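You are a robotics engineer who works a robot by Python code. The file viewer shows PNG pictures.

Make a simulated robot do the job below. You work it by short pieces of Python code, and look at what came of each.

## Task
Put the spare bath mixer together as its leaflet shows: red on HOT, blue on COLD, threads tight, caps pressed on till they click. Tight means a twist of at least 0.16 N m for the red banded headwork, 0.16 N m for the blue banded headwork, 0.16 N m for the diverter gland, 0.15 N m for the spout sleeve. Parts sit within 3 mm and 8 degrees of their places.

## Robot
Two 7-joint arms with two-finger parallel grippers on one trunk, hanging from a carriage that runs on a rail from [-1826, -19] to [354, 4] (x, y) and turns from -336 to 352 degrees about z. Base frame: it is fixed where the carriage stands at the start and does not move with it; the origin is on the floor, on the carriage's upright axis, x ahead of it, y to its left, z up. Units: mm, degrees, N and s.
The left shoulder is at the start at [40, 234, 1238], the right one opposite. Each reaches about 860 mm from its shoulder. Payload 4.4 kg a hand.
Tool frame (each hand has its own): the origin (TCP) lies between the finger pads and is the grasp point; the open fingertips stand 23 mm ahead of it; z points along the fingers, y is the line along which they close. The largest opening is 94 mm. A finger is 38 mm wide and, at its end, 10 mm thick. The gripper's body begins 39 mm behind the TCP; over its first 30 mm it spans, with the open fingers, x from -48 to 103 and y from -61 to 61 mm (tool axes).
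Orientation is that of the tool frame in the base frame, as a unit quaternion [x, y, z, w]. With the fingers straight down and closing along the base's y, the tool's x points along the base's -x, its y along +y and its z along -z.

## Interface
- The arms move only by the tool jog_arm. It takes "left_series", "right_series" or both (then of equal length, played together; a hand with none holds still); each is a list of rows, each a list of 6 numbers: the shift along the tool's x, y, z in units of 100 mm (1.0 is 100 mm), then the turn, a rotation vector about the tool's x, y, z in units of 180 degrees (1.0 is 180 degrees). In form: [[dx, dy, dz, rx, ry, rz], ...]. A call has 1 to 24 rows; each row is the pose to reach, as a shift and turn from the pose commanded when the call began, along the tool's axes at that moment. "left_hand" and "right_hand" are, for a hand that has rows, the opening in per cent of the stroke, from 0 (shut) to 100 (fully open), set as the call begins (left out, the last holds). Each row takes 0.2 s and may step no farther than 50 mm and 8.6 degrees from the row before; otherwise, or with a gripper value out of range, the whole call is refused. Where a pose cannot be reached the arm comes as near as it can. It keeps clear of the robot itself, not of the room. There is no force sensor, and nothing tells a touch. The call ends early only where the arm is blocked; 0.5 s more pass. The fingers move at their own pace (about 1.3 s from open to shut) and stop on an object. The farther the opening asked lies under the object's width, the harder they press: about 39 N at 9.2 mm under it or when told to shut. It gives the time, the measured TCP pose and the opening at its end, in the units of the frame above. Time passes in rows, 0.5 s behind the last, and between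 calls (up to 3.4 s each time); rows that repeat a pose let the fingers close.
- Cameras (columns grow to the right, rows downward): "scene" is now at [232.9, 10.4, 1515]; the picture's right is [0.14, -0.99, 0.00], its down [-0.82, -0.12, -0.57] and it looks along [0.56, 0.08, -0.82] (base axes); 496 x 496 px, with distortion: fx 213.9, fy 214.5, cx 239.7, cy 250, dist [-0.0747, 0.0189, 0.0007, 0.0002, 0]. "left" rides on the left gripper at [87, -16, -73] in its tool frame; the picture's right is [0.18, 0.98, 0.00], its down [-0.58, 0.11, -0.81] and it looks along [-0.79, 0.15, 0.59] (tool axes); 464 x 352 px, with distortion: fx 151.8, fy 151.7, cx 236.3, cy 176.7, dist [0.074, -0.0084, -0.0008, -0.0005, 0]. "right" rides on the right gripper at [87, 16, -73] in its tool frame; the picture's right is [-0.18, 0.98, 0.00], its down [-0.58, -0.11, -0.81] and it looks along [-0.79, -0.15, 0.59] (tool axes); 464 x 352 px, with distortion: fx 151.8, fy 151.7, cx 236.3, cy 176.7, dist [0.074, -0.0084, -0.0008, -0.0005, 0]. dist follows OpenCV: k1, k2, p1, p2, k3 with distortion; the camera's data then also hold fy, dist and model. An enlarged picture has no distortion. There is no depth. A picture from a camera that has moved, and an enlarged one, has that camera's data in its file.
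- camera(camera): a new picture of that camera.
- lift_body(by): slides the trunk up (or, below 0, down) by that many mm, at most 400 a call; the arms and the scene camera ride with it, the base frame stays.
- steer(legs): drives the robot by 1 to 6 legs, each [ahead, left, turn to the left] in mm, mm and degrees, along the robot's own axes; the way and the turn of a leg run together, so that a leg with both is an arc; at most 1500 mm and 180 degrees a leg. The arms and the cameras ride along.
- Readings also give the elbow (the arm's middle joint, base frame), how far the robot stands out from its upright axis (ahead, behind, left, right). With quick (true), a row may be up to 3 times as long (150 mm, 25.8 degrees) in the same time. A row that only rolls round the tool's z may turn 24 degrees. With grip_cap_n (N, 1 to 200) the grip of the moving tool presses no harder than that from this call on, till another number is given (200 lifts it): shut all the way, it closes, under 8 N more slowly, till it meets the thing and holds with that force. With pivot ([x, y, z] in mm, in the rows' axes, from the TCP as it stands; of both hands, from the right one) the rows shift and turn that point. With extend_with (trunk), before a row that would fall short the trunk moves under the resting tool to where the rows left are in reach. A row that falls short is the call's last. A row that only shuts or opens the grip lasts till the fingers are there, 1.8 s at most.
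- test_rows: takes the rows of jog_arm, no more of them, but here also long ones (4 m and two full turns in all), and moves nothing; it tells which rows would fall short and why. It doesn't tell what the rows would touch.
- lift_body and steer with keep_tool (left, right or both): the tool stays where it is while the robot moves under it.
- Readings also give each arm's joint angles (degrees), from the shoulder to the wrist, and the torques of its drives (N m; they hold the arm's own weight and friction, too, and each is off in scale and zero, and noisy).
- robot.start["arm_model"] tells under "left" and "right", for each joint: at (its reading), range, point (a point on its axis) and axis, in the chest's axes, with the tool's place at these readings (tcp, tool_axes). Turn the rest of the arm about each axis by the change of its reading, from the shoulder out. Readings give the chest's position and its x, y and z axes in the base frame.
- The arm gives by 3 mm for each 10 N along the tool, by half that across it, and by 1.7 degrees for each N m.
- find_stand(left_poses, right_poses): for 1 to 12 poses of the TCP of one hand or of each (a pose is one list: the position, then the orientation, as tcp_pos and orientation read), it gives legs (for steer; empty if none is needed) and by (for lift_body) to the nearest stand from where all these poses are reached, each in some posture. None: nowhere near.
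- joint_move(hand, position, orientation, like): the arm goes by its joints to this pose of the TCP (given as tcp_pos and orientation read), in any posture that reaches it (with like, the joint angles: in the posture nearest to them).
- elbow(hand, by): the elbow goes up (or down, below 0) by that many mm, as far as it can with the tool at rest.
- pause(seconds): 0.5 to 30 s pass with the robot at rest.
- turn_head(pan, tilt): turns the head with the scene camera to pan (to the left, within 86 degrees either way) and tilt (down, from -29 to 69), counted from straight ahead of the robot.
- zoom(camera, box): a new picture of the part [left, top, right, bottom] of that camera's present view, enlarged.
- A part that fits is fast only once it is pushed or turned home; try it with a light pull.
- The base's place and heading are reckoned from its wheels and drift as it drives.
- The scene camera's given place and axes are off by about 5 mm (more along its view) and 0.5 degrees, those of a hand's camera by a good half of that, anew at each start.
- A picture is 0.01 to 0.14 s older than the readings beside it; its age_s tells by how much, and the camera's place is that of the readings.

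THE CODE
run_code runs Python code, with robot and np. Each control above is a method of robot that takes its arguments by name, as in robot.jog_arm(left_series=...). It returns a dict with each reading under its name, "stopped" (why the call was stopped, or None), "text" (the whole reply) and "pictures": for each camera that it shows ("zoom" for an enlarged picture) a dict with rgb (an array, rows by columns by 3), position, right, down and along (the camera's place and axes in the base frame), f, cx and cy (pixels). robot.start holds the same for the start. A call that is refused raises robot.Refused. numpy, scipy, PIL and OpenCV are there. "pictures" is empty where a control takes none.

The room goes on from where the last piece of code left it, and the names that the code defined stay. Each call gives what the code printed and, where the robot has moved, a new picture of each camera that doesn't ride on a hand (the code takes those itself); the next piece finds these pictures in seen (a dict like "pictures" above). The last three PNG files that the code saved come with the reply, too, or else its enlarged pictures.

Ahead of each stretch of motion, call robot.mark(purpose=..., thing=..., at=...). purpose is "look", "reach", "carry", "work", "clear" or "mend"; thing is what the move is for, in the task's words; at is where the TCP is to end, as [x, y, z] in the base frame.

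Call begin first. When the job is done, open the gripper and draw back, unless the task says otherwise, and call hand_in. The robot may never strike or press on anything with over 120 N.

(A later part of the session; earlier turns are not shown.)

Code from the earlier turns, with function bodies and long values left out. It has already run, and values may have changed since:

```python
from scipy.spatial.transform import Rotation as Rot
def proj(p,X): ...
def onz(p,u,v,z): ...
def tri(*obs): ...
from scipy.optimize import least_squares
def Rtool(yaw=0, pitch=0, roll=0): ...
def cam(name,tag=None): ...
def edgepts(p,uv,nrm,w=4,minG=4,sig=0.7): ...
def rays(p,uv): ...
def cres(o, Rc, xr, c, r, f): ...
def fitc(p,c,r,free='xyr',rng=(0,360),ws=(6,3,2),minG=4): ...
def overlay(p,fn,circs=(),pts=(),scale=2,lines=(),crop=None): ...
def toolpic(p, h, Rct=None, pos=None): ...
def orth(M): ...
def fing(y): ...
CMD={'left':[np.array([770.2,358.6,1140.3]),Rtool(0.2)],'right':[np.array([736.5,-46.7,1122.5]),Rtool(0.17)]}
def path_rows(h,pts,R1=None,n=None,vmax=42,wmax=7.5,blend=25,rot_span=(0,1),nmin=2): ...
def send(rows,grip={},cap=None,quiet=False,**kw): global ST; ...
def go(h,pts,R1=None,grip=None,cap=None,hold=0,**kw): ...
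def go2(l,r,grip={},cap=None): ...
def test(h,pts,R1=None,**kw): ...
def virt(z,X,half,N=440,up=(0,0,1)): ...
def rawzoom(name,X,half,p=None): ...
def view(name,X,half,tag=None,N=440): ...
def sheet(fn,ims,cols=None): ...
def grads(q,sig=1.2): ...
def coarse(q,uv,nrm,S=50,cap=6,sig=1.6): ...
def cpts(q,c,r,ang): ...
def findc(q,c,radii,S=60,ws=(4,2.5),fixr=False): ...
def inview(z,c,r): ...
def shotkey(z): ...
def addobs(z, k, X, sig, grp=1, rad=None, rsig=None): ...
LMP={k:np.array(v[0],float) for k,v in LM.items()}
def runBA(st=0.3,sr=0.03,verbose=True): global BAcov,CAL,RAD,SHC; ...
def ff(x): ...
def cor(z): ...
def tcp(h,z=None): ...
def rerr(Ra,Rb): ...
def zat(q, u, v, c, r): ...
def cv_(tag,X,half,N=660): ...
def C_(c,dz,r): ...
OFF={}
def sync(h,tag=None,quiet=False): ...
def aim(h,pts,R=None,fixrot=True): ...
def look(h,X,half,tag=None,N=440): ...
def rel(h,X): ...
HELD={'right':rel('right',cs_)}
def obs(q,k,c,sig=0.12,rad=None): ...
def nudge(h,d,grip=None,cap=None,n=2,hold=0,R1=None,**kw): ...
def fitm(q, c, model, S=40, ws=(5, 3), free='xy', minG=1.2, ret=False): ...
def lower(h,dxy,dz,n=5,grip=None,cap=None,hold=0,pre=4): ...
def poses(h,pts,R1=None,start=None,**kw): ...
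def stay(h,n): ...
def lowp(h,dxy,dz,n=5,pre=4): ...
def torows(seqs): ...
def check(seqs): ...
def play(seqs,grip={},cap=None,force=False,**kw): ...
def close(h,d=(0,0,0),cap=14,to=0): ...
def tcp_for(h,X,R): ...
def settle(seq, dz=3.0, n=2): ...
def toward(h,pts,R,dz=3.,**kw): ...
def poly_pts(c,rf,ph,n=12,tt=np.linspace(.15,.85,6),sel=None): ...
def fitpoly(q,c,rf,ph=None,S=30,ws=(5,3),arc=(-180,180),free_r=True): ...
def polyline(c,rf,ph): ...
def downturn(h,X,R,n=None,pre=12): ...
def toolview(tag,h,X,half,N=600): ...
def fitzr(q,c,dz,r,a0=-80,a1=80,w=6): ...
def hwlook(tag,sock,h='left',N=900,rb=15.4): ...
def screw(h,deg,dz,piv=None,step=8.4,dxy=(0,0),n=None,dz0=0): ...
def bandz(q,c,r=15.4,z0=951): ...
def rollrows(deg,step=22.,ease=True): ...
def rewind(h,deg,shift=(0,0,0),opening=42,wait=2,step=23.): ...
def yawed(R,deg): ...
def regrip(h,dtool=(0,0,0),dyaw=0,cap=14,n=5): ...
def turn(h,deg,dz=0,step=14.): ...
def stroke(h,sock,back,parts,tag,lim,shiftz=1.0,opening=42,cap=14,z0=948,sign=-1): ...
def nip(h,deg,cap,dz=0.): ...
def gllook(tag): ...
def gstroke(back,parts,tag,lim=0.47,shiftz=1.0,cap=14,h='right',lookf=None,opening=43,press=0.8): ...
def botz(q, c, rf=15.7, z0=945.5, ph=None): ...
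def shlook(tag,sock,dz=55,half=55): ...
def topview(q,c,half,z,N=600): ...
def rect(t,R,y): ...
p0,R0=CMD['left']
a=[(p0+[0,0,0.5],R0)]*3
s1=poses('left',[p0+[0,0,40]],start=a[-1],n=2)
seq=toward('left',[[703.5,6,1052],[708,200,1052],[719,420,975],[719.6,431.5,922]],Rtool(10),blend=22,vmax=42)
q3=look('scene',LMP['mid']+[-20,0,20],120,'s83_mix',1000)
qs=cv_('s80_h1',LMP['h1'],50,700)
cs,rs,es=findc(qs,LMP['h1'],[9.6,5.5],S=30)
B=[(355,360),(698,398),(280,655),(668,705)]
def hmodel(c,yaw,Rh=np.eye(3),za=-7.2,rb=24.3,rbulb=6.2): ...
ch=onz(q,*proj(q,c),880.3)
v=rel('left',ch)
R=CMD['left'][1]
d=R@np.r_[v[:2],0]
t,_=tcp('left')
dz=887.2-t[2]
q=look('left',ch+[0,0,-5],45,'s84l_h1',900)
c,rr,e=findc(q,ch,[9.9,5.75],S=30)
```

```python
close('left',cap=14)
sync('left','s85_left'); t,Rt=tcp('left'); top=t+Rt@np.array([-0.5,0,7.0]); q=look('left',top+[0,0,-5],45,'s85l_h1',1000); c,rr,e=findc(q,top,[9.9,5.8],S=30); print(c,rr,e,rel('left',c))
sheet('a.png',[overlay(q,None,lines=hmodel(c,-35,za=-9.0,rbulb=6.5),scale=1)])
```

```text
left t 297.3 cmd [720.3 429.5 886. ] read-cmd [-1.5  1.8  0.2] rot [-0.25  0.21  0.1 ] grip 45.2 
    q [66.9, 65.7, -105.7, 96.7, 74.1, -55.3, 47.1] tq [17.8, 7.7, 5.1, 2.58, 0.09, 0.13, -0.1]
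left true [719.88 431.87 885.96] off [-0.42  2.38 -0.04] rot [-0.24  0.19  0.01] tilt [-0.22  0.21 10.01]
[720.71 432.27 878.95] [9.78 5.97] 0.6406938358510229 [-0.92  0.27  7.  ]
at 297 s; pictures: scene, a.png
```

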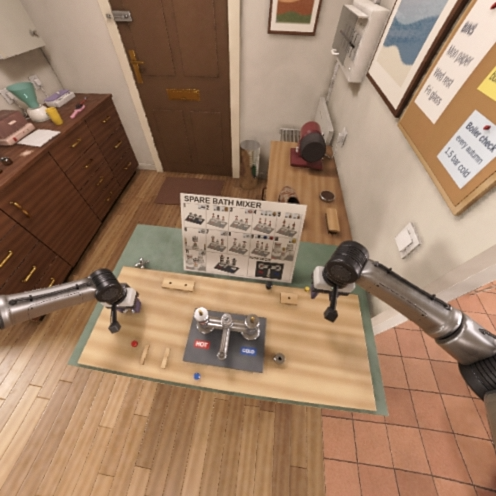

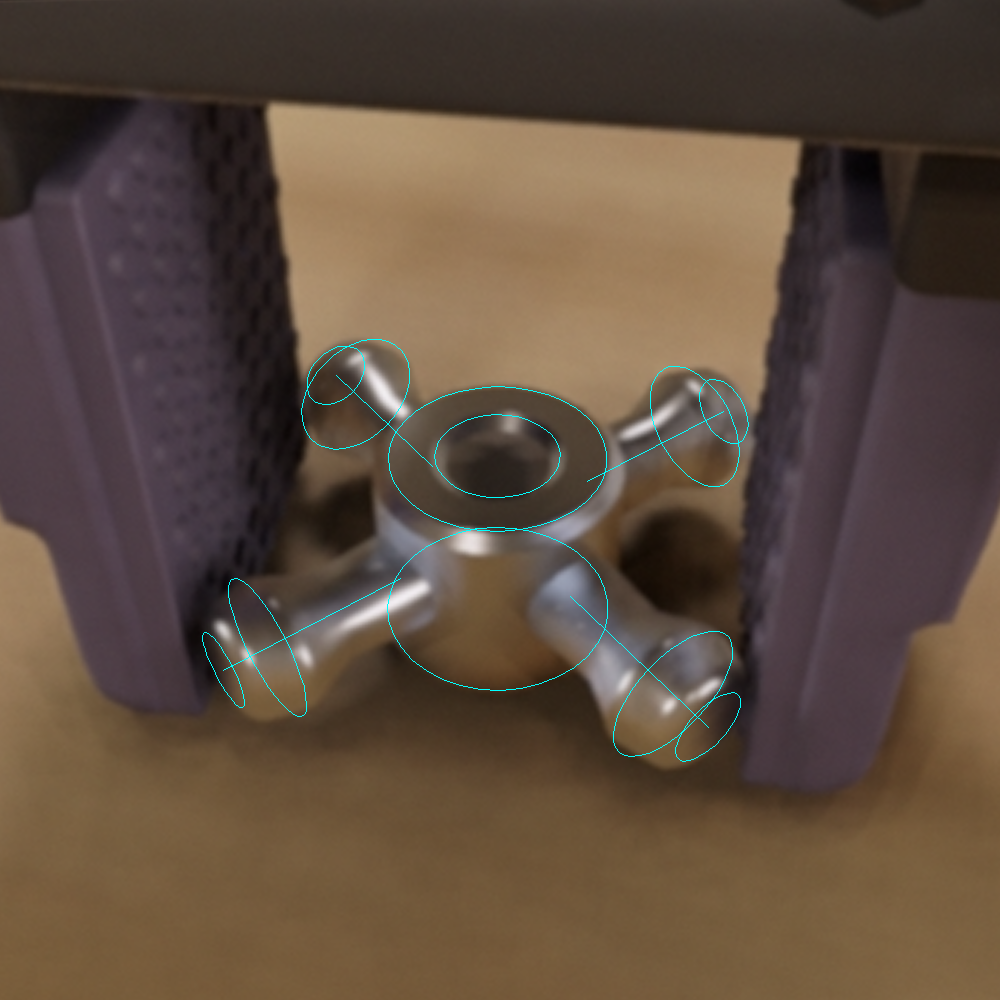

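```python
HELD['left']=np.array([-0.6,0.2,6.6])
OFF['left']=(np.array([0.,0.8,-0.5]),np.eye(3))
RH=Rtool(45.6); X=tcp_for('left',[LMP['hot'][0],LMP['hot'][1],1008+22+20],RH); print(X)
robot.mark(purpose='carry',thing='first cross handle',at=[float(x) for x in X.round(1)])
seq=toward('left',[[719.8,431,935],[712,290,1058],[X[0]+1,X[1]+8,1068],X],RH,blend=25,vmax=40,rot_span=(0.15,0.85))
print(len(seq),[s[0].round(0) for s in seq])
play({'left':seq})
def hlook(tag,sock,yaw=0.6,half=50):
    sync('left'); t,Rt=tcp('left'); top=t+Rt@HELD['left']
    q=look('left',(top+np.r_[LMP[sock][:2],990])/2,half,tag,1100)
    c,rr,e=findc(q,top,[9.85,5.9],S=20); print('hub',top,c,rr,e,rel('left',c))
    sp=np.r_[LMP[sock][:2],1008.]
    cs,es,n=fitm(q,np.r_[LMP[sock][:2],980.7],[(0,18.95,-100,100)],S=30); print('shroud',cs,es,n)
    return q,c,cs
q,c,cs=hlook('s86l_hot','hot')
sheet('a.png',[overlay(q,None,[C_(cs,0,18.95),C_(cs,27.3,3),C_(cs,26.3,4),C_(cs,0,4)],lines=hmodel(c,0.6,za=-9.0,rbulb=6.5),scale=1)])
```

```text
[ 701.61  151.7  1056.6 ]
15 [array([720., 430., 894.]), array([720., 430., 914.]), array([719., 419., 943.]), array([718., 393., 968.]), array([716., 366., 992.]), array([ 715.,  338., 1016.]), array([ 713.,  311., 1039.]), array([ 711.,  280., 1057.]), array([ 709.,  245., 1062.]), array([ 706.,  209., 1065.]), array([ 704.,  177., 1067.]), array([ 702.,  157., 1064.]), array([ 702.,  151., 1060.]), array([ 702.,  151., 1059.]), array([ 702.,  151., 1057.])]
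left t 300.6 cmd [ 701.6  150.9 1057.1] read-cmd [-1.5  1.  -1.5] rot [-0.    0.   -0.06] grip 44.7 
    q [80.4, 42.0, -96.4, 122.7, 76.9, -83.2, 127.2] tq [22.95, 1.77, 5.66, 4.06, 0.01, 0.24, -0.04]
left true [ 700.02  152.07 1056.21] off [-1.6   1.17 -0.89] rot [0.01 0.07 0.04] tilt [ 0.04  0.06 45.64]
hub [ 700.28  152.64 1049.61] [ 700.14  152.48 1049.61] [9.82 5.85] 0.5993224736333291 [-0.39  0.19  6.6 ]
shroud [700.57 150.4  980.7 ] 0.56 52
at 301 s; pictures: scene, a.png
```

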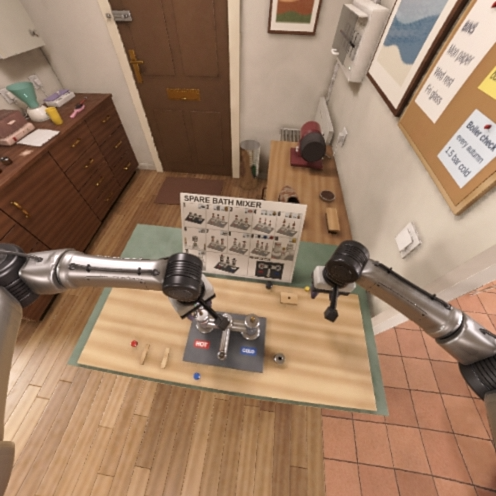

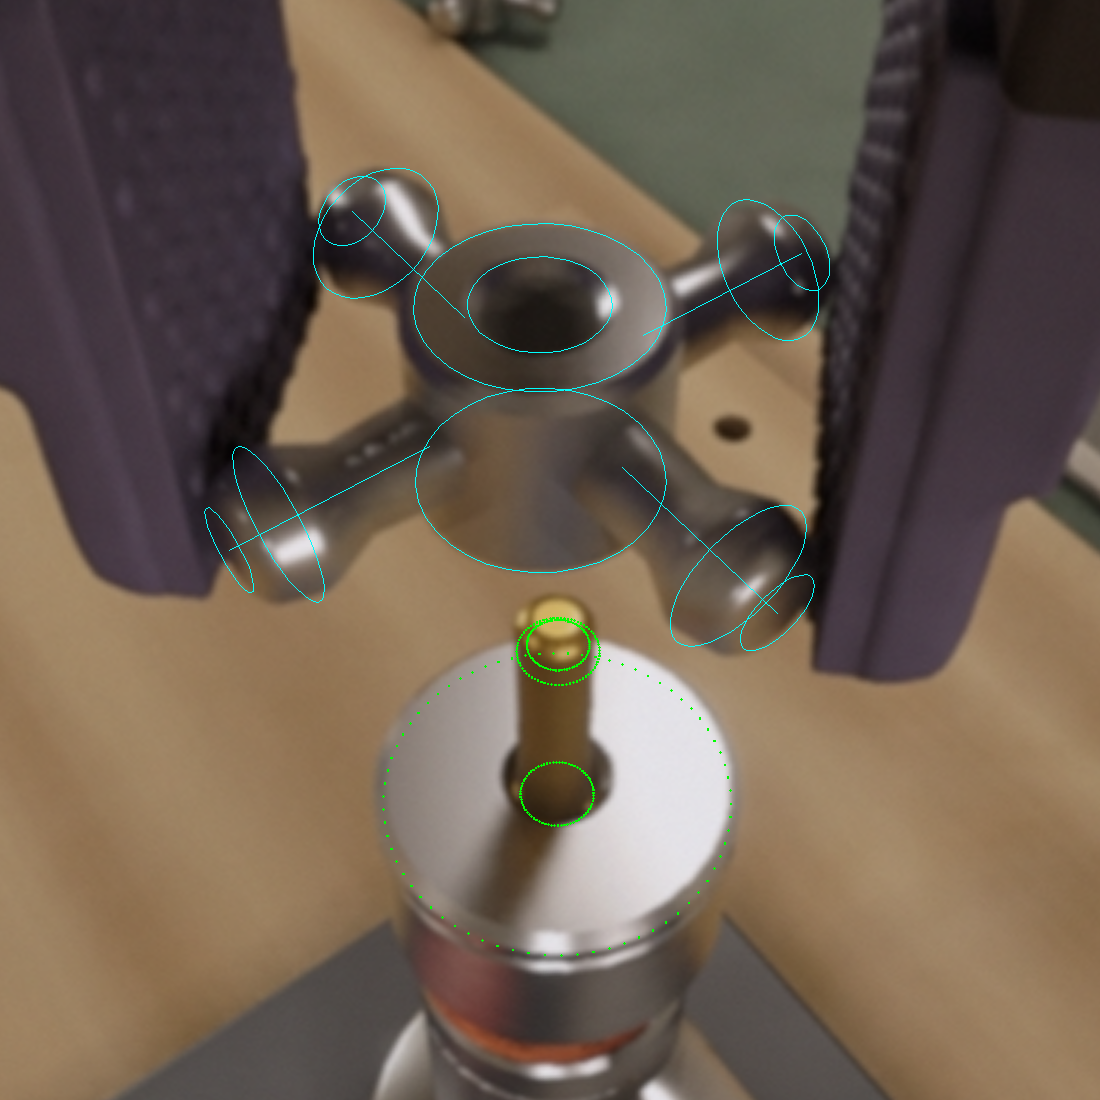

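```python
cs,es,n=fitm(q,cs+[1.2,1.2,0],[(0,18.95,-180,180),(0,6.25,-120,120)],S=0,ws=(6,4)); print('shroud',cs,es,n)
qa=cv_('s83_mix',[701.9,152.3,1005],15,600); qb=cv_('s78l_hot',[701.9,152.3,1005],15,600); qc=cv_('s86l_hot',[701.9,152.3,1005],15,600)
res=[]
for qq in (qa,qb,qc):
    cc,rr,e=findc(qq,[701.9,152.3,1009.],[2.6],S=60); print(cc,rr,e); res.append((qq,*proj(qq,cc)))
print(tri(res[0],res[1]),tri(res[0],res[2]),tri(*res))
sheet('a.png',[overlay(r[0],None,pts=[r[1:]],scale=1) for r in res])
for z in (1008,1009,1010): print(z,onz(*res[2],z))
```

```text
shroud [702.07 152.24 980.7 ] 0.71 287
[ 702.86  152.83 1009.  ] [2.39] 0.5008222377289465
[ 702.4   152.82 1009.  ] [2.44] 0.720954989440237
[ 701.96  152.22 1009.  ] [2.46] 0.4301508438890832
(array([ 703.06,  152.95, 1008.35]), [0.04, 0.04]) (array([ 703.2 ,  153.4 , 1006.95]), [0.3, 0.3]) (array([ 702.79,  152.88, 1008.32]), [0.29, 0.21, 0.48])
1008 [ 702.42  152.83 1008.  ]
1009 [ 701.96  152.22 1009.  ]
1010 [ 701.51  151.6  1010.  ]
at 301 s; pictures: a.png
```

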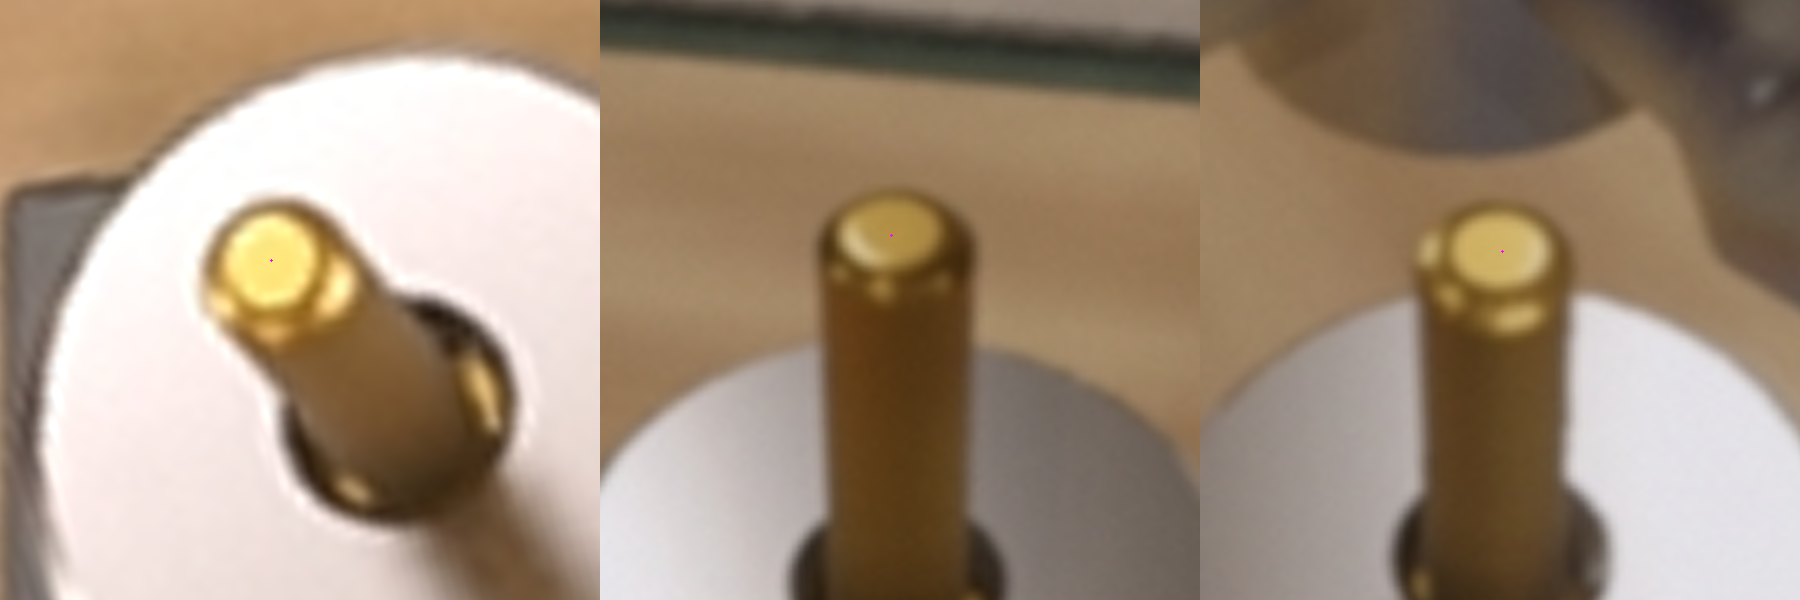

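```python
robot.mark(purpose='carry',thing='first cross handle',at=[702.0,152.0,1007.0])
p=CMD['left'][0]
seq=poses('left',[p+[2.1,0,-9],p+[2.1,0,-27]],n=5,blend=3)
play({'left':seq})
q,c,cs=hlook('s87l_hot','hot')
cs,es,n=fitm(q,cs+[0.7,0.7,0],[(0,18.95,-100,100)],S=0,ws=(6,4)); print('shroud',cs,es,n)
sheet('a.png',[overlay(q,None,[C_(cs,0,18.95),C_(cs,0,4)],lines=hmodel(c,0.6,za=-9.0,rbulb=6.5),scale=1)])
```

```text
left t 301.9 cmd [ 703.7  150.9 1030.1] read-cmd [-0.9  1.2  0.3] rot [-0.    0.   -0.06] grip 44.7 
    q [77.7, 41.5, -97.7, 120.7, 73.8, -81.4, 126.4] tq [22.8, 1.48, 5.39, 3.99, -0.04, 0.25, 0.02]
left true [ 703.61  152.42 1029.33] off [-0.11  1.52 -0.77] rot [0.07 0.02 0.02] tilt [ 0.07 -0.01 45.62]
hub [ 703.88  153.   1022.73] [ 703.8   152.89 1022.73] [9.88 5.84] 0.671200489129506 [-0.46  0.18  6.6 ]
shroud [703.52 152.33 980.7 ] 0.54 92
shroud [703.52 152.35 980.7 ] 0.61 94
at 302 s; pictures: scene, a.png
```

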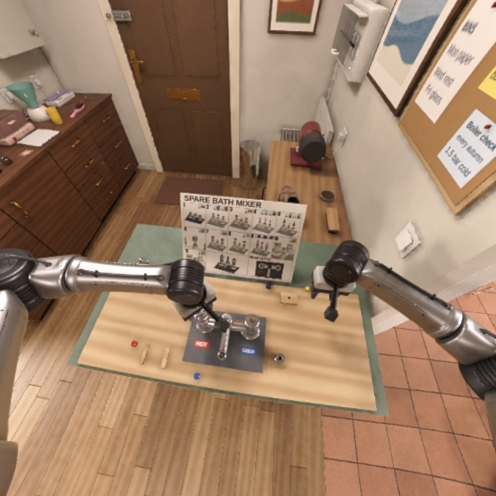

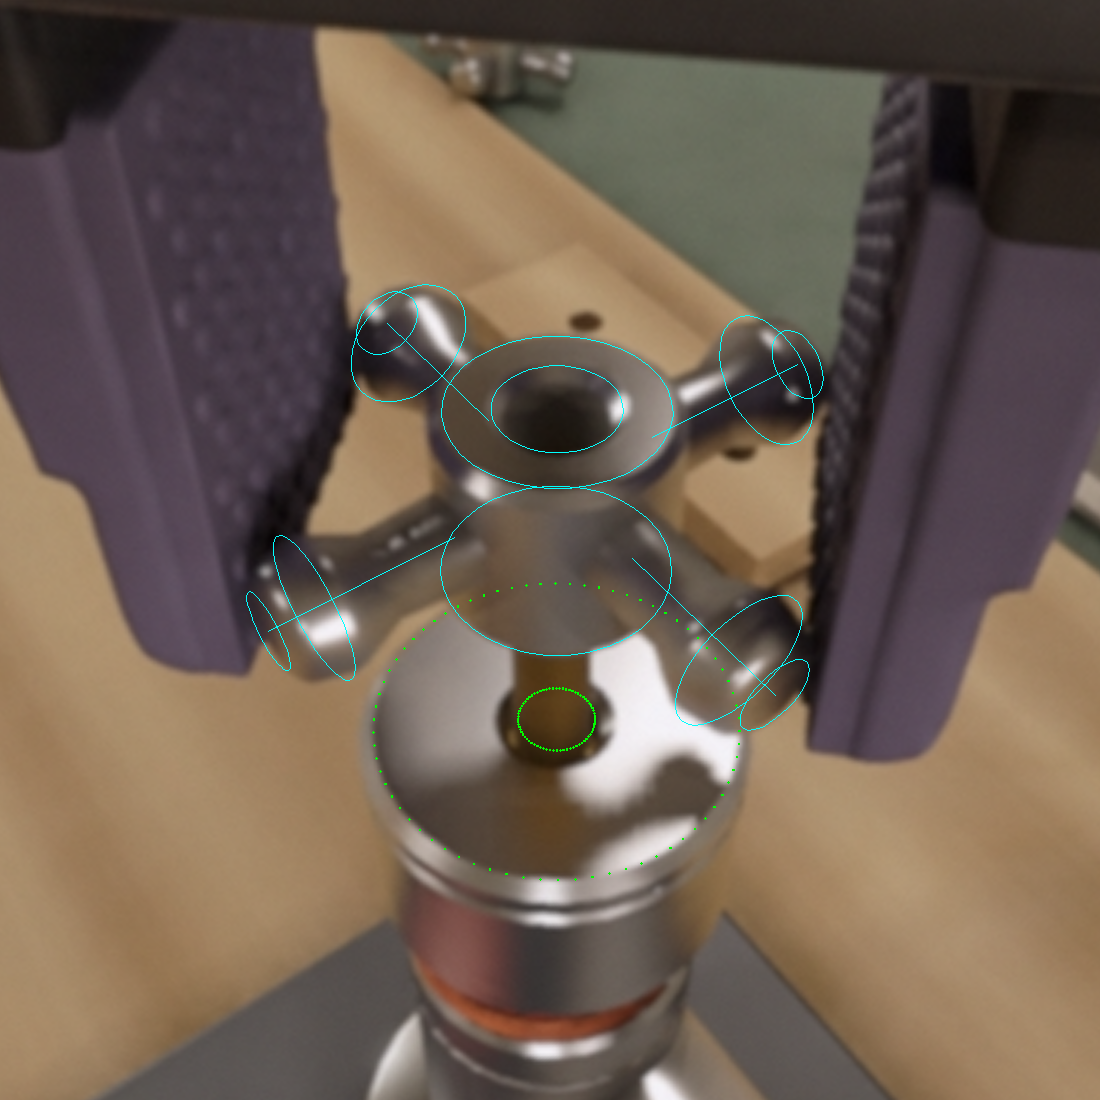

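```python
p=CMD['left'][0]
play({'left':poses('left',[p+[0,0,-24.0]],n=4)})
q,c,cs=hlook('s88l_hot','hot')
sheet('a.png',[overlay(q,None,[C_(cs,0,18.95)],lines=hmodel(c,0.6,za=-9.0,rbulb=6.5),scale=1)])
```

```text
left t 302.9 cmd [ 703.7  150.9 1006.1] read-cmd [-0.8  1.6  1.7] rot [-0.04  0.11 -0.06] grip 44.8 
    q [76.2, 40.9, -99.8, 119.0, 71.4, -79.1, 126.2] tq [21.14, 1.65, 4.83, 1.66, -0.42, 0.41, -0.13]
left true [ 703.67  152.37 1007.02] off [-0.05  1.48  0.92] rot [ 0.05  0.   -0.01] tilt [ 0.05 -0.02 45.59]
hub [ 703.94  152.95 1000.42] [ 703.97  152.78 1000.42] [9.81 5.88] 0.6239891316726836 [-0.5   0.07  6.6 ]
shroud [701.17 148.02 980.7 ] 1.1 37
at 303 s; pictures: scene, a.png
```

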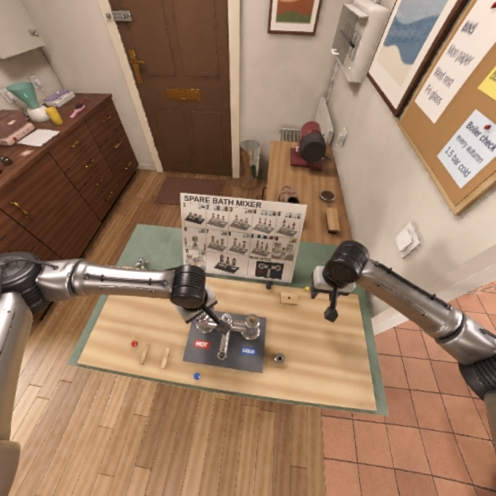

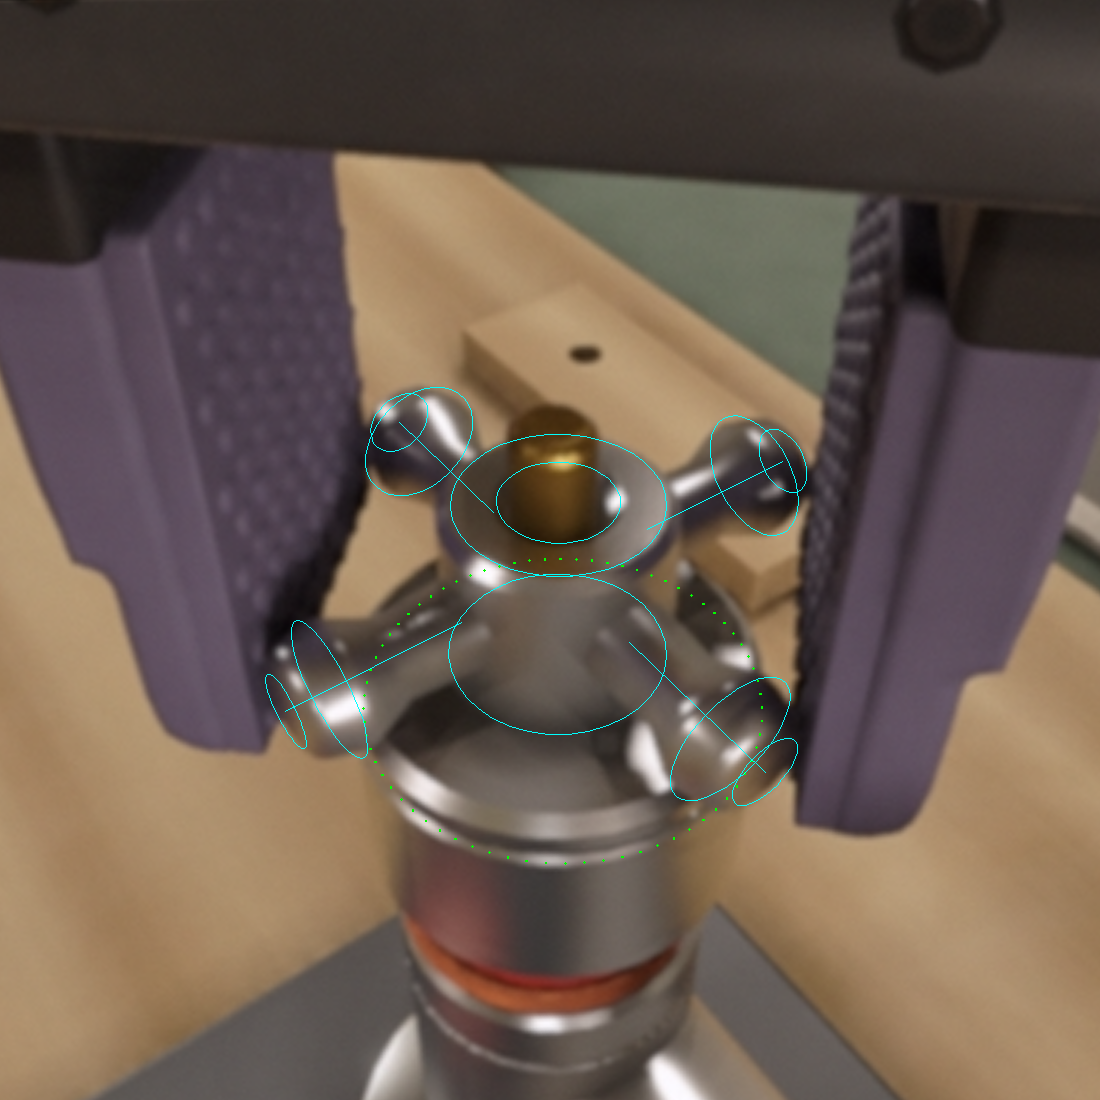

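```python
p0,R0=CMD['left']
robot.mark(purpose='clear',thing='first cross handle on HOT',at=[703.7,151.0,1048.0])
a=[(p0+[0,0,1.3],R0)]*3
s1=poses('left',[p0+[0,0,32]],start=a[-1],n=2)
play({'left':a+s1},grip={'left':62})
OFF['left']=(np.array([-0.5,1.5,0.3]),np.eye(3))
robot.mark(purpose='reach',thing='second cross handle',at=[902.1,468.1,915.0])
seq=toward('left',[[706,155,1056],[790,290,1035],[897,460,962],[902.1,468.1,915]],Rtool(-14.5),blend=22,vmax=40,rot_span=(0.08,0.85))
print(len(seq),[s[0].round(0) for s in seq])
play({'left':seq})
sync('left','s89_left'); q=look('left',[902.1,468.1,865],45,'s89l_h2',1000)
cam('scene','s89_scene'); q3=look('scene',LMP['hot']+[0,0,50],50,'s89_hot',1000)
sheet('a.png',[q,q3])
```

```text
left t 304.4 cmd [ 703.7  150.9 1038.1] read-cmd [-2.4  2.1 -1.9] rot [-0.09  0.21 -0.06] grip 62.1 
    q [78.5, 41.9, -97.6, 121.4, 74.7, -81.6, 126.5] tq [23.32, 0.77, 5.33, 3.38, 0.06, 0.08, -0.09]
16 [array([ 706.,  153., 1046.]), array([ 716.,  168., 1053.]), array([ 733.,  196., 1049.]), array([ 753.,  228., 1044.]), array([ 773.,  260., 1039.]), array([ 792.,  291., 1033.]), array([ 811.,  322., 1020.]), array([ 830.,  352., 1008.]), array([849., 382., 995.]), array([868., 412., 982.]), array([887., 442., 969.]), array([899., 461., 946.]), array([902., 465., 926.]), array([903., 467., 918.]), array([903., 467., 916.]), array([903., 467., 915.])]
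left t 307.9 cmd [902.6 466.6 914.7] read-cmd [-1.4  2.3  1. ] rot [-0.01 -0.11  0.02] grip 62.1 
    q [69.5, 43.1, -96.2, 49.4, 91.7, -64.8, -7.9] tq [27.89, 5.33, 4.0, 0.72, -0.07, 0.17, 0.01]
left true [900.97 469.22 915.85] off [-1.63  2.62  1.15] rot [-0.02  0.01  0.11] tilt [ -0.03   0.   -14.39]
at 308 s; pictures: scene, a.png
```

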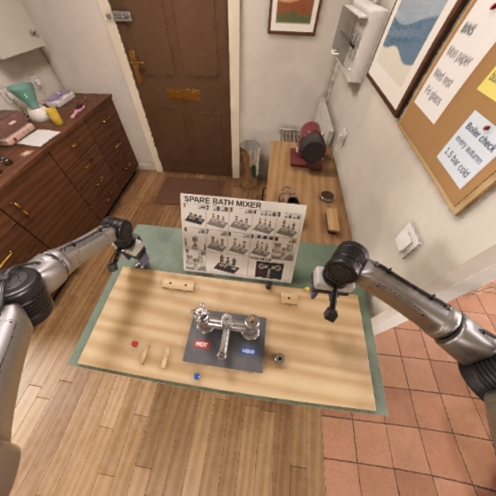

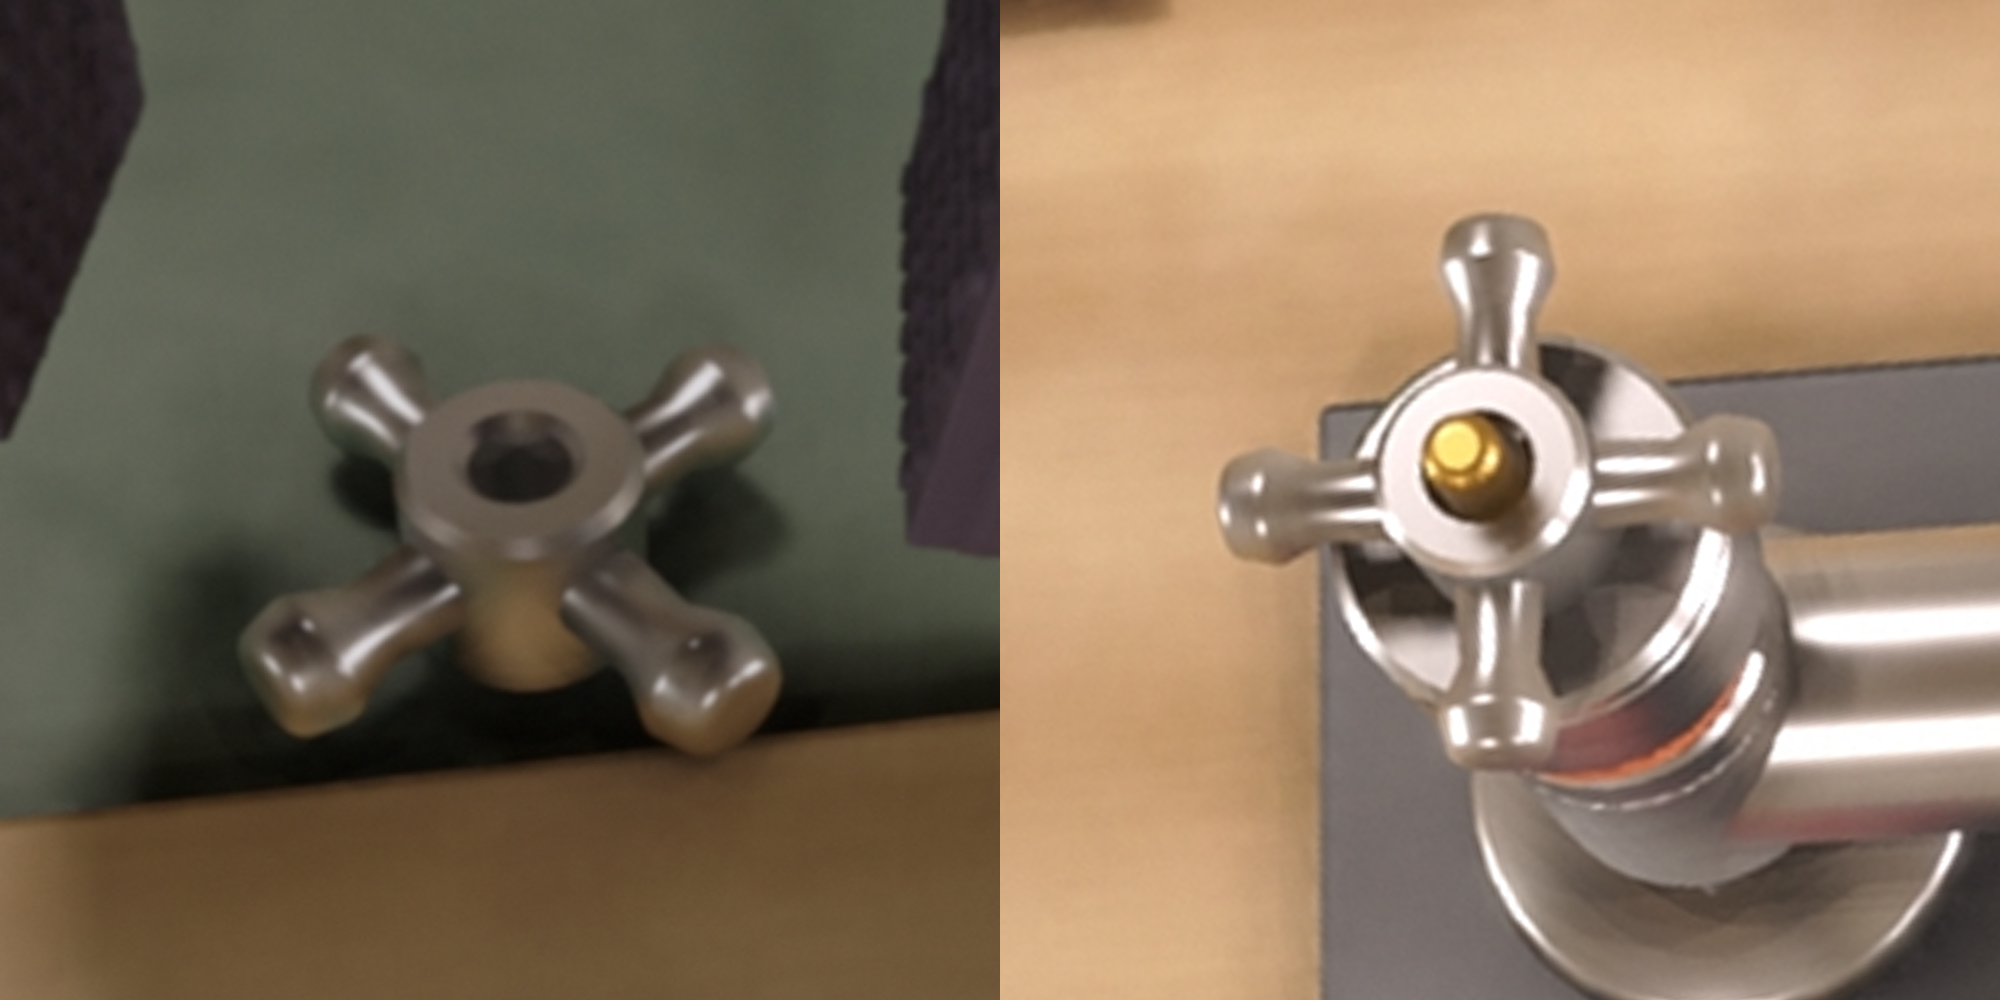

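```python
qs=cv_('s80_h2',[902.8,466.8,866],45,1000)
# silhouette model: arm = surface of revolution, sampled as a convex bulb
PROF=[(19.0,4.9),(22.5,6.3),(25.0,6.4),(27.6,5.4),(28.4,4.3)]
def bulbpts(k,za,prof=PROF):
    a=np.radians(np.arange(0,360,10.)); P=np.vstack([np.c_[r+0*a,s*np.cos(a),za+s*np.sin(a)] for r,s in prof])
    return P@Rot.from_euler('z',90*k,degrees=True).as_matrix().T
from scipy.spatial import ConvexHull
def hull_lines(q,c,Rh,za,prof=PROF):
    out=[]
    for k in range(4):
        P=bulbpts(k,za,prof)@Rh.T+c; uv=proj(q,P); h=ConvexHull(uv).vertices; out.append(P[np.r_[h,h[0]]])
    a=np.radians(np.arange(0,361,10.))
    for r,z in ((9.85,0),(5.85,0),(11,-20)): out.append(np.c_[r*np.cos(a),r*np.sin(a),0*a+z]@Rh.T+c)
    return out
q1=cv_('s83l_h1',LMP['h1']+[0,0,-5],45,1000); q1s=cv_('s80_h1',LMP['h1']+[0,0,-5],45,1000)
R1=Rot.from_euler('z',-35,degrees=True).as_matrix()
sheet('a.png',[overlay(q1,None,lines=hull_lines(q1,np.array([719.81,431.34,880.3]),R1,-9),scale=1),overlay(q1s,None,lines=hull_lines(q1s,np.array([719.5,431.3,880.3]),R1,-9),scale=1)])
sheet('b.png',[q,qs])
```

```text
at 308 s; pictures: a.png, b.png
```

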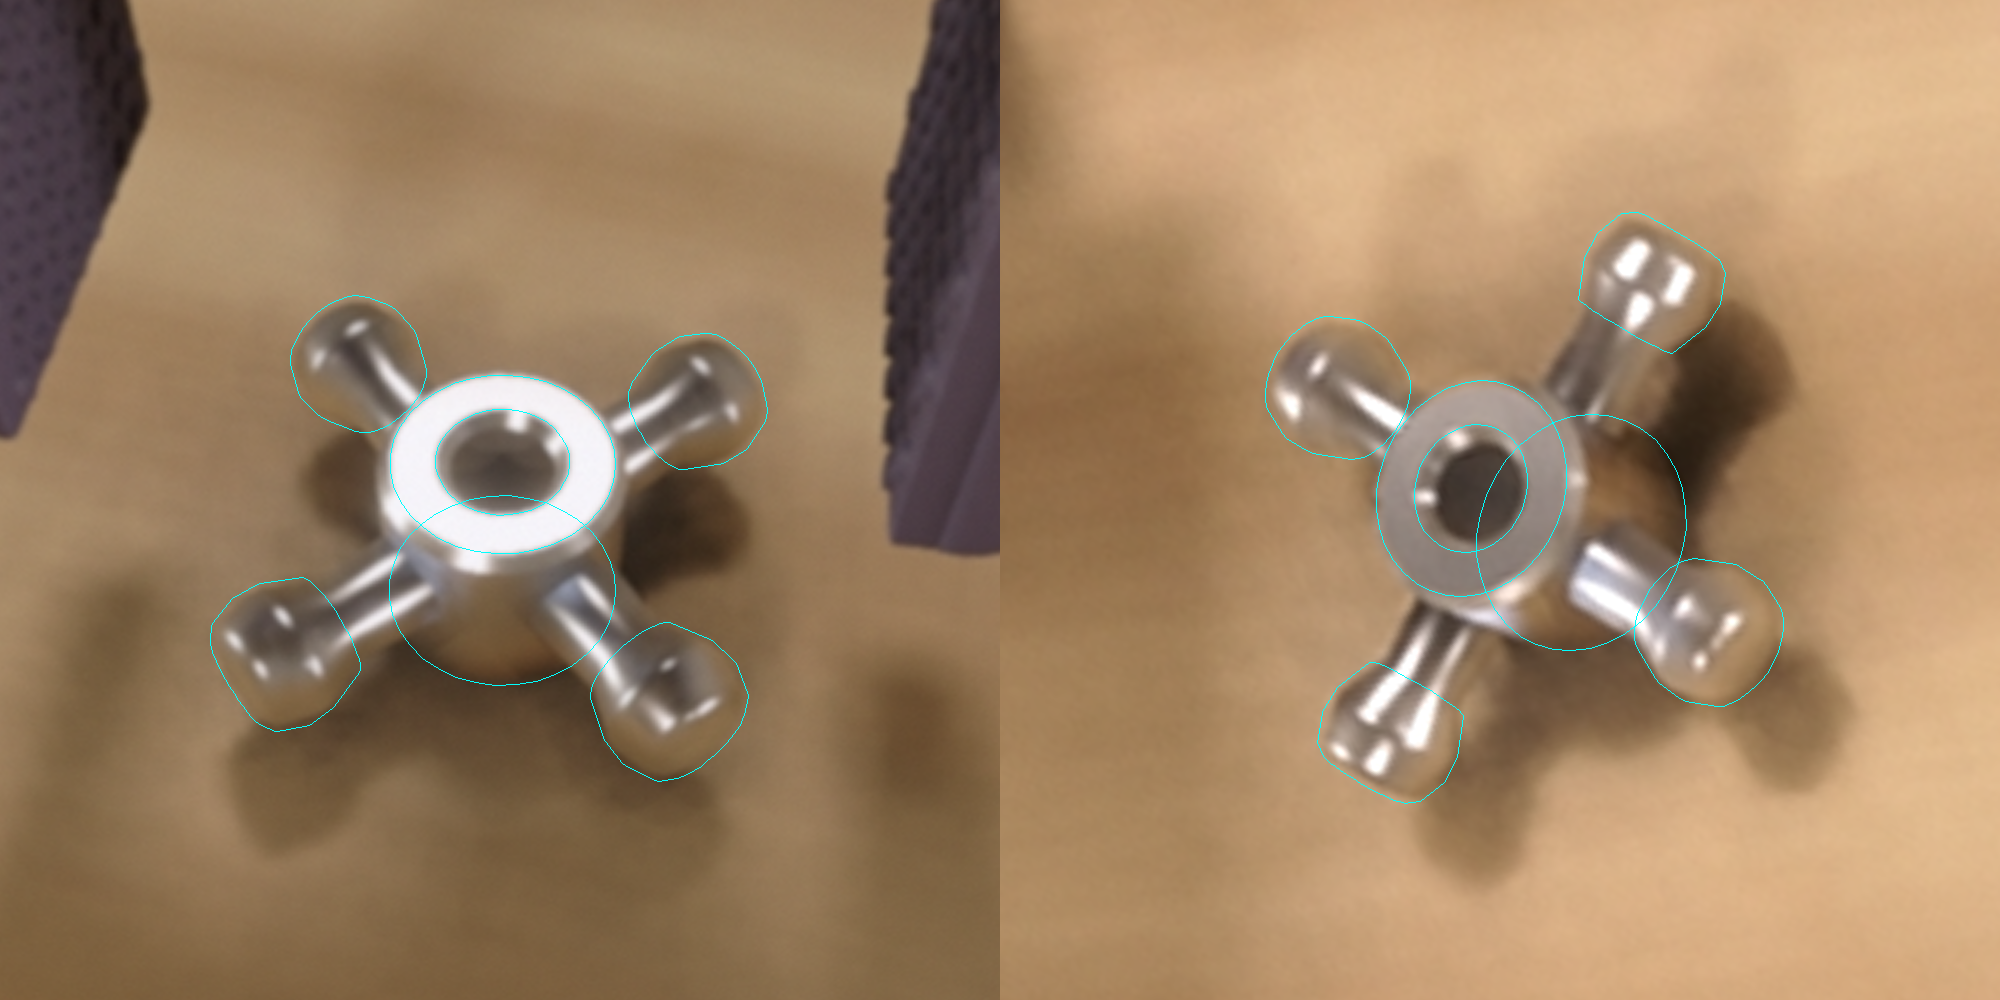

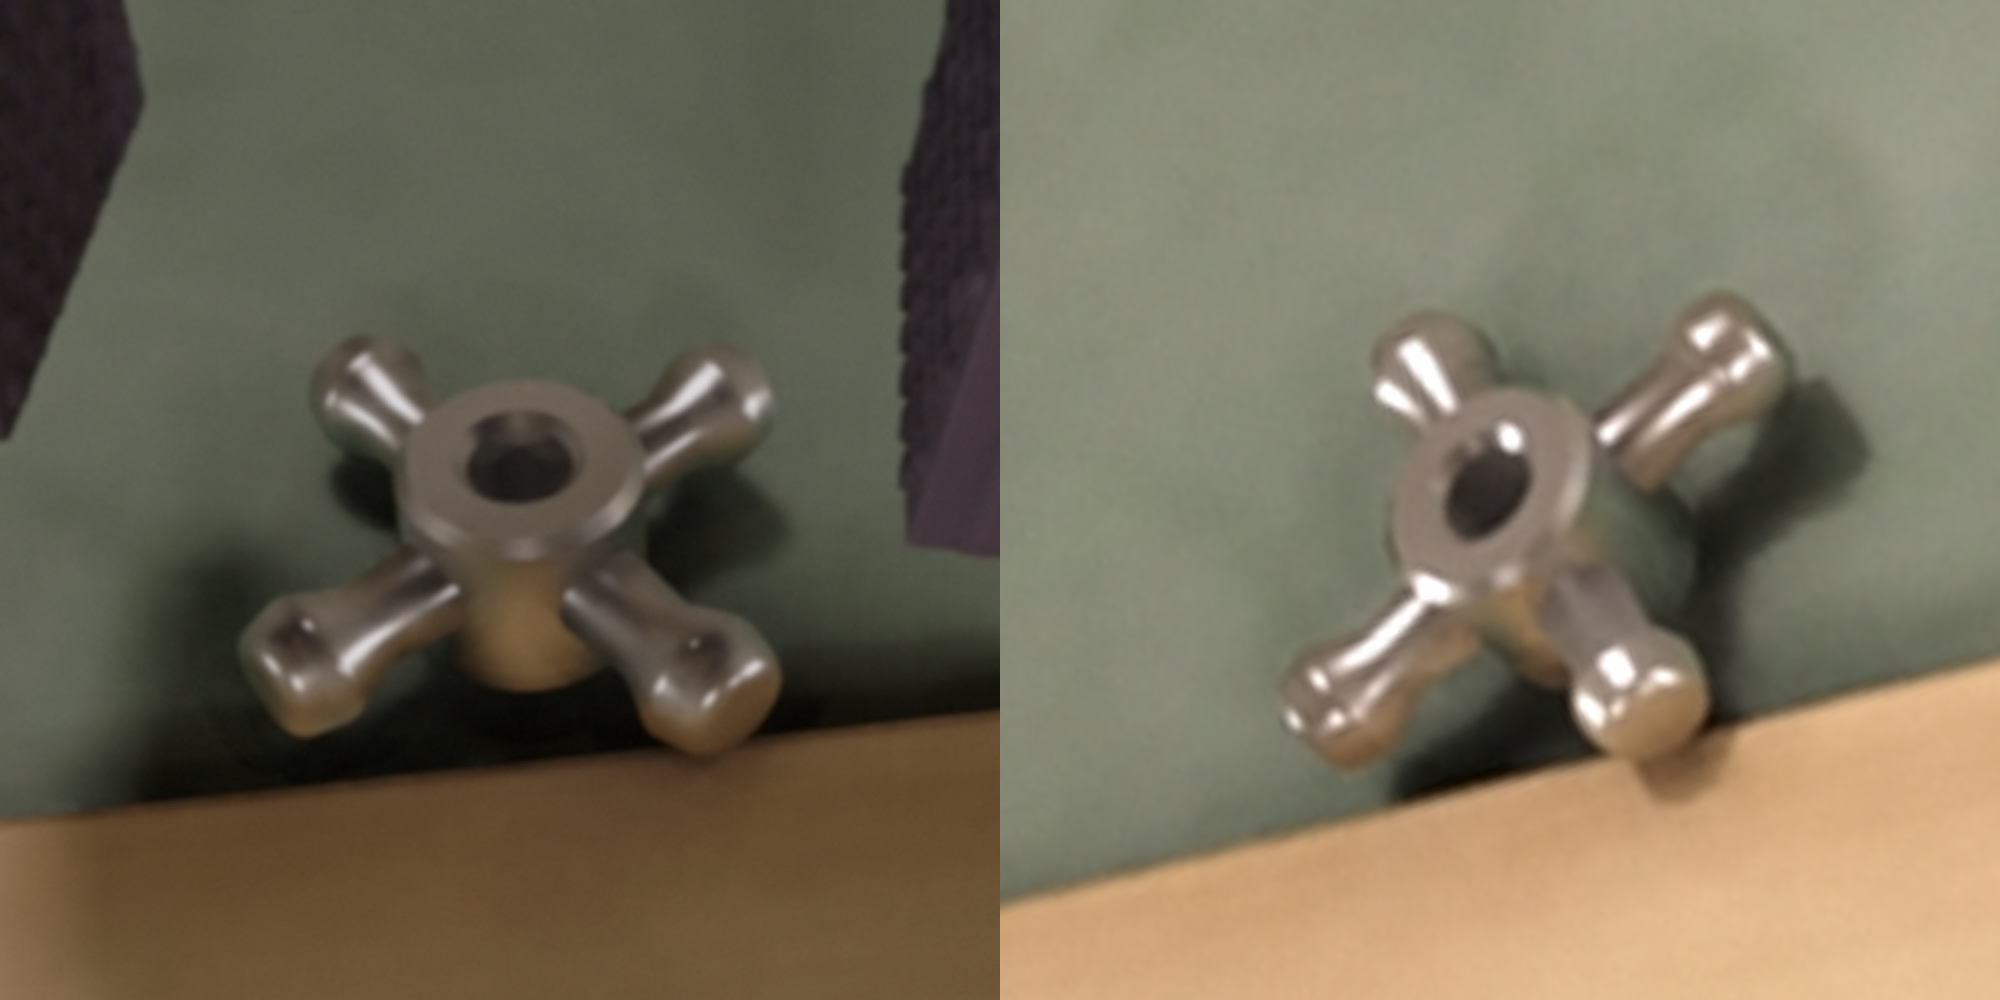

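```python
PROF=[(19.0,4.6),(22.5,5.95),(25.0,6.0),(27.2,5.0),(28.0,4.0)]
def hsamples(q,c,Rh,za=-9.,hh=19.,prof=None,bulbs=range(4)):
    prof=prof or PROF; Ps=[];Ns=[]
    for k in bulbs:
        L=bulbpts(k,za,prof); uv=proj(q,L@Rh.T+c); h=ConvexHull(uv).vertices; ctr=uv[h].mean(0)
        for i in range(len(h)):
            a,b=h[i],h[(i+1)%len(h)]
            ra=np.linalg.norm(L[a,:2]@np.array([np.cos(np.pi/2*k),np.sin(np.pi/2*k)])); rb=np.linalg.norm(L[b,:2]@np.array([np.cos(np.pi/2*k),np.sin(np.pi/2*k)]))
            if min(ra,rb)<20: continue
            d=uv[b]-uv[a]; ln=np.linalg.norm(d); n=np.array([d[1],-d[0]])/ln
            for u in np.arange(0.5,max(1,round(ln/5)))/max(1,round(ln/5)): Ps.append(L[a]*(1-u)+L[b]*u); Ns.append(n)
    o=Rh.T@(np.array(q['position'])-c); a0=np.arctan2(o[1],o[0])
    for r,z,a1,a2 in ((9.85,0,-180,180),(5.85,0,-180,180),(11,-hh,-30,30)):
        a=a0+np.radians(np.arange(a1,a2,5.)); L=np.c_[r*np.cos(a),r*np.sin(a),0*a+z]; L2=np.c_[r*np.cos(a+.01),r*np.sin(a+.01),0*a+z]
        d=proj(q,L2@Rh.T+c)-proj(q,L@Rh.T+c); d/=np.linalg.norm(d,axis=1)[:,None]
        Ps+=list(L); Ns+=list(np.c_[d[:,1],-d[:,0]])
    return np.array(Ps),np.array(Ns)
from scipy.ndimage import map_coordinates, gaussian_filter
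def edge1(q,uv,n,w,minG=0.8):
    if 'sm' not in q: q['sm']=gaussian_filter(q['rgb'].astype(float),(1.5,1.5,0))
    s=np.arange(-w,w+.01,0.5); P=uv[:,None,:]+s[None,:,None]*n[:,None,:]
    I=np.stack([map_coordinates(q['sm'][...,k],[P[...,1],P[...,0]],order=1) for k in range(3)],-1)
    G=np.linalg.norm(np.gradient(I,0.5,axis=1),axis=-1); i=G.argmax(1); ok=(i>0)&(i<len(s)-1)&(G.max(1)>minG)
    return uv+s[i][:,None]*n,ok
def hfit(qs_,c,Rh,ws=(14,9,6,4),za=-9.,hh=19.,shift=True):
    c=np.array(c,float); D=np.zeros((len(qs_),2))
    for w in ws:
        O=[]
        for j,qq in enumerate(qs_):
            L,n=hsamples(qq,c,Rh,za,hh); e,ok=edge1(qq,proj(qq,L@Rh.T+c)+D[j],n,w); O.append((L[ok],n[ok],e[ok]))
        def f(x):
            R=Rot.from_rotvec(np.radians(x[3:6])).as_matrix()@Rh; out=[]
            for j,(qq,(L,n,e)) in enumerate(zip(qs_,O)):
                d=x[6+2*(j-1):8+2*(j-1)] if j else np.zeros(2)
                out.append(((proj(qq,L@R.T+x[:3])+d-e)*n).sum(1))
                if j: out.append(d*0.3)
            return np.concatenate(out)
        s=least_squares(f,np.r_[c,0,0,0,D[1:].ravel()],loss='cauchy',f_scale=1.5); c=s.x[:3]; Rh=Rot.from_rotvec(np.radians(s.x[3:6])).as_matrix()@Rh; D[1:]=s.x[6:].reshape(-1,2)
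    print('c',c,'axis',Rh[:,2].round(3),'tilt',np.degrees(np.arccos(Rh[2,2])).round(1),'yaw',np.degrees(np.arctan2(Rh[1,0],Rh[0,0])).round(1),'res',np.median(np.abs(s.fun)).round(2),len(s.fun),D[1:])
    return c,Rh
ca,Ra=hfit([q1,q1s],[719.81,431.34,880.3],R1); hfit([q1],ca,Ra)
X,_=tri((q,520,460),(qs,485,485)); print(X)
R2=Rot.from_rotvec(np.radians(8)*np.array([-0.5,0.866,0])).as_matrix()@Rot.from_euler('z',30.5,degrees=True).as_matrix()
c2,R2=hfit([q,qs],onz(q,520,460,871),R2,ws=(20,14,9,6,4)); c2b,R2b=hfit([q],c2,R2,ws=(6,4,4))
sheet('a.png',[overlay(q,None,lines=hull_lines(q,c2,R2,-9,PROF),scale=1),overlay(qs,None,lines=hull_lines(qs,c2,R2,-9,PROF),scale=1)])
print('edge',onz(q,20,820,860.4),onz(q,980,711,860.4),onz(qs,20,898,860.4),onz(qs,980,665,860.4))
```

```text
c [719.62 431.31 880.58] axis [0.01 0.   1.  ] tilt 0.4 yaw -35.0 res 1.01 601 [[2.15 1.95]]
c [719.59 431.27 880.61] axis [ 0.01 -0.    1.  ] tilt 0.3 yaw -34.9 res 0.95 317 []
[902.8  466.18 869.53]
c [901.91 466.49 871.49] axis [0.14 0.04 0.99] tilt 8.3 yaw 33.0 res 1.0 629 [[ 8.92 -2.14]]
c [901.85 466.5  871.57] axis [0.14 0.04 0.99] tilt 8.4 yaw 33.0 res 0.98 328 []
edge [877.36 510.38 860.4 ] [878.55 429.41 860.4 ] [877.64 522.08 860.4 ] [878.47 420.94 860.4 ]
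at 308 s; pictures: a.png
```

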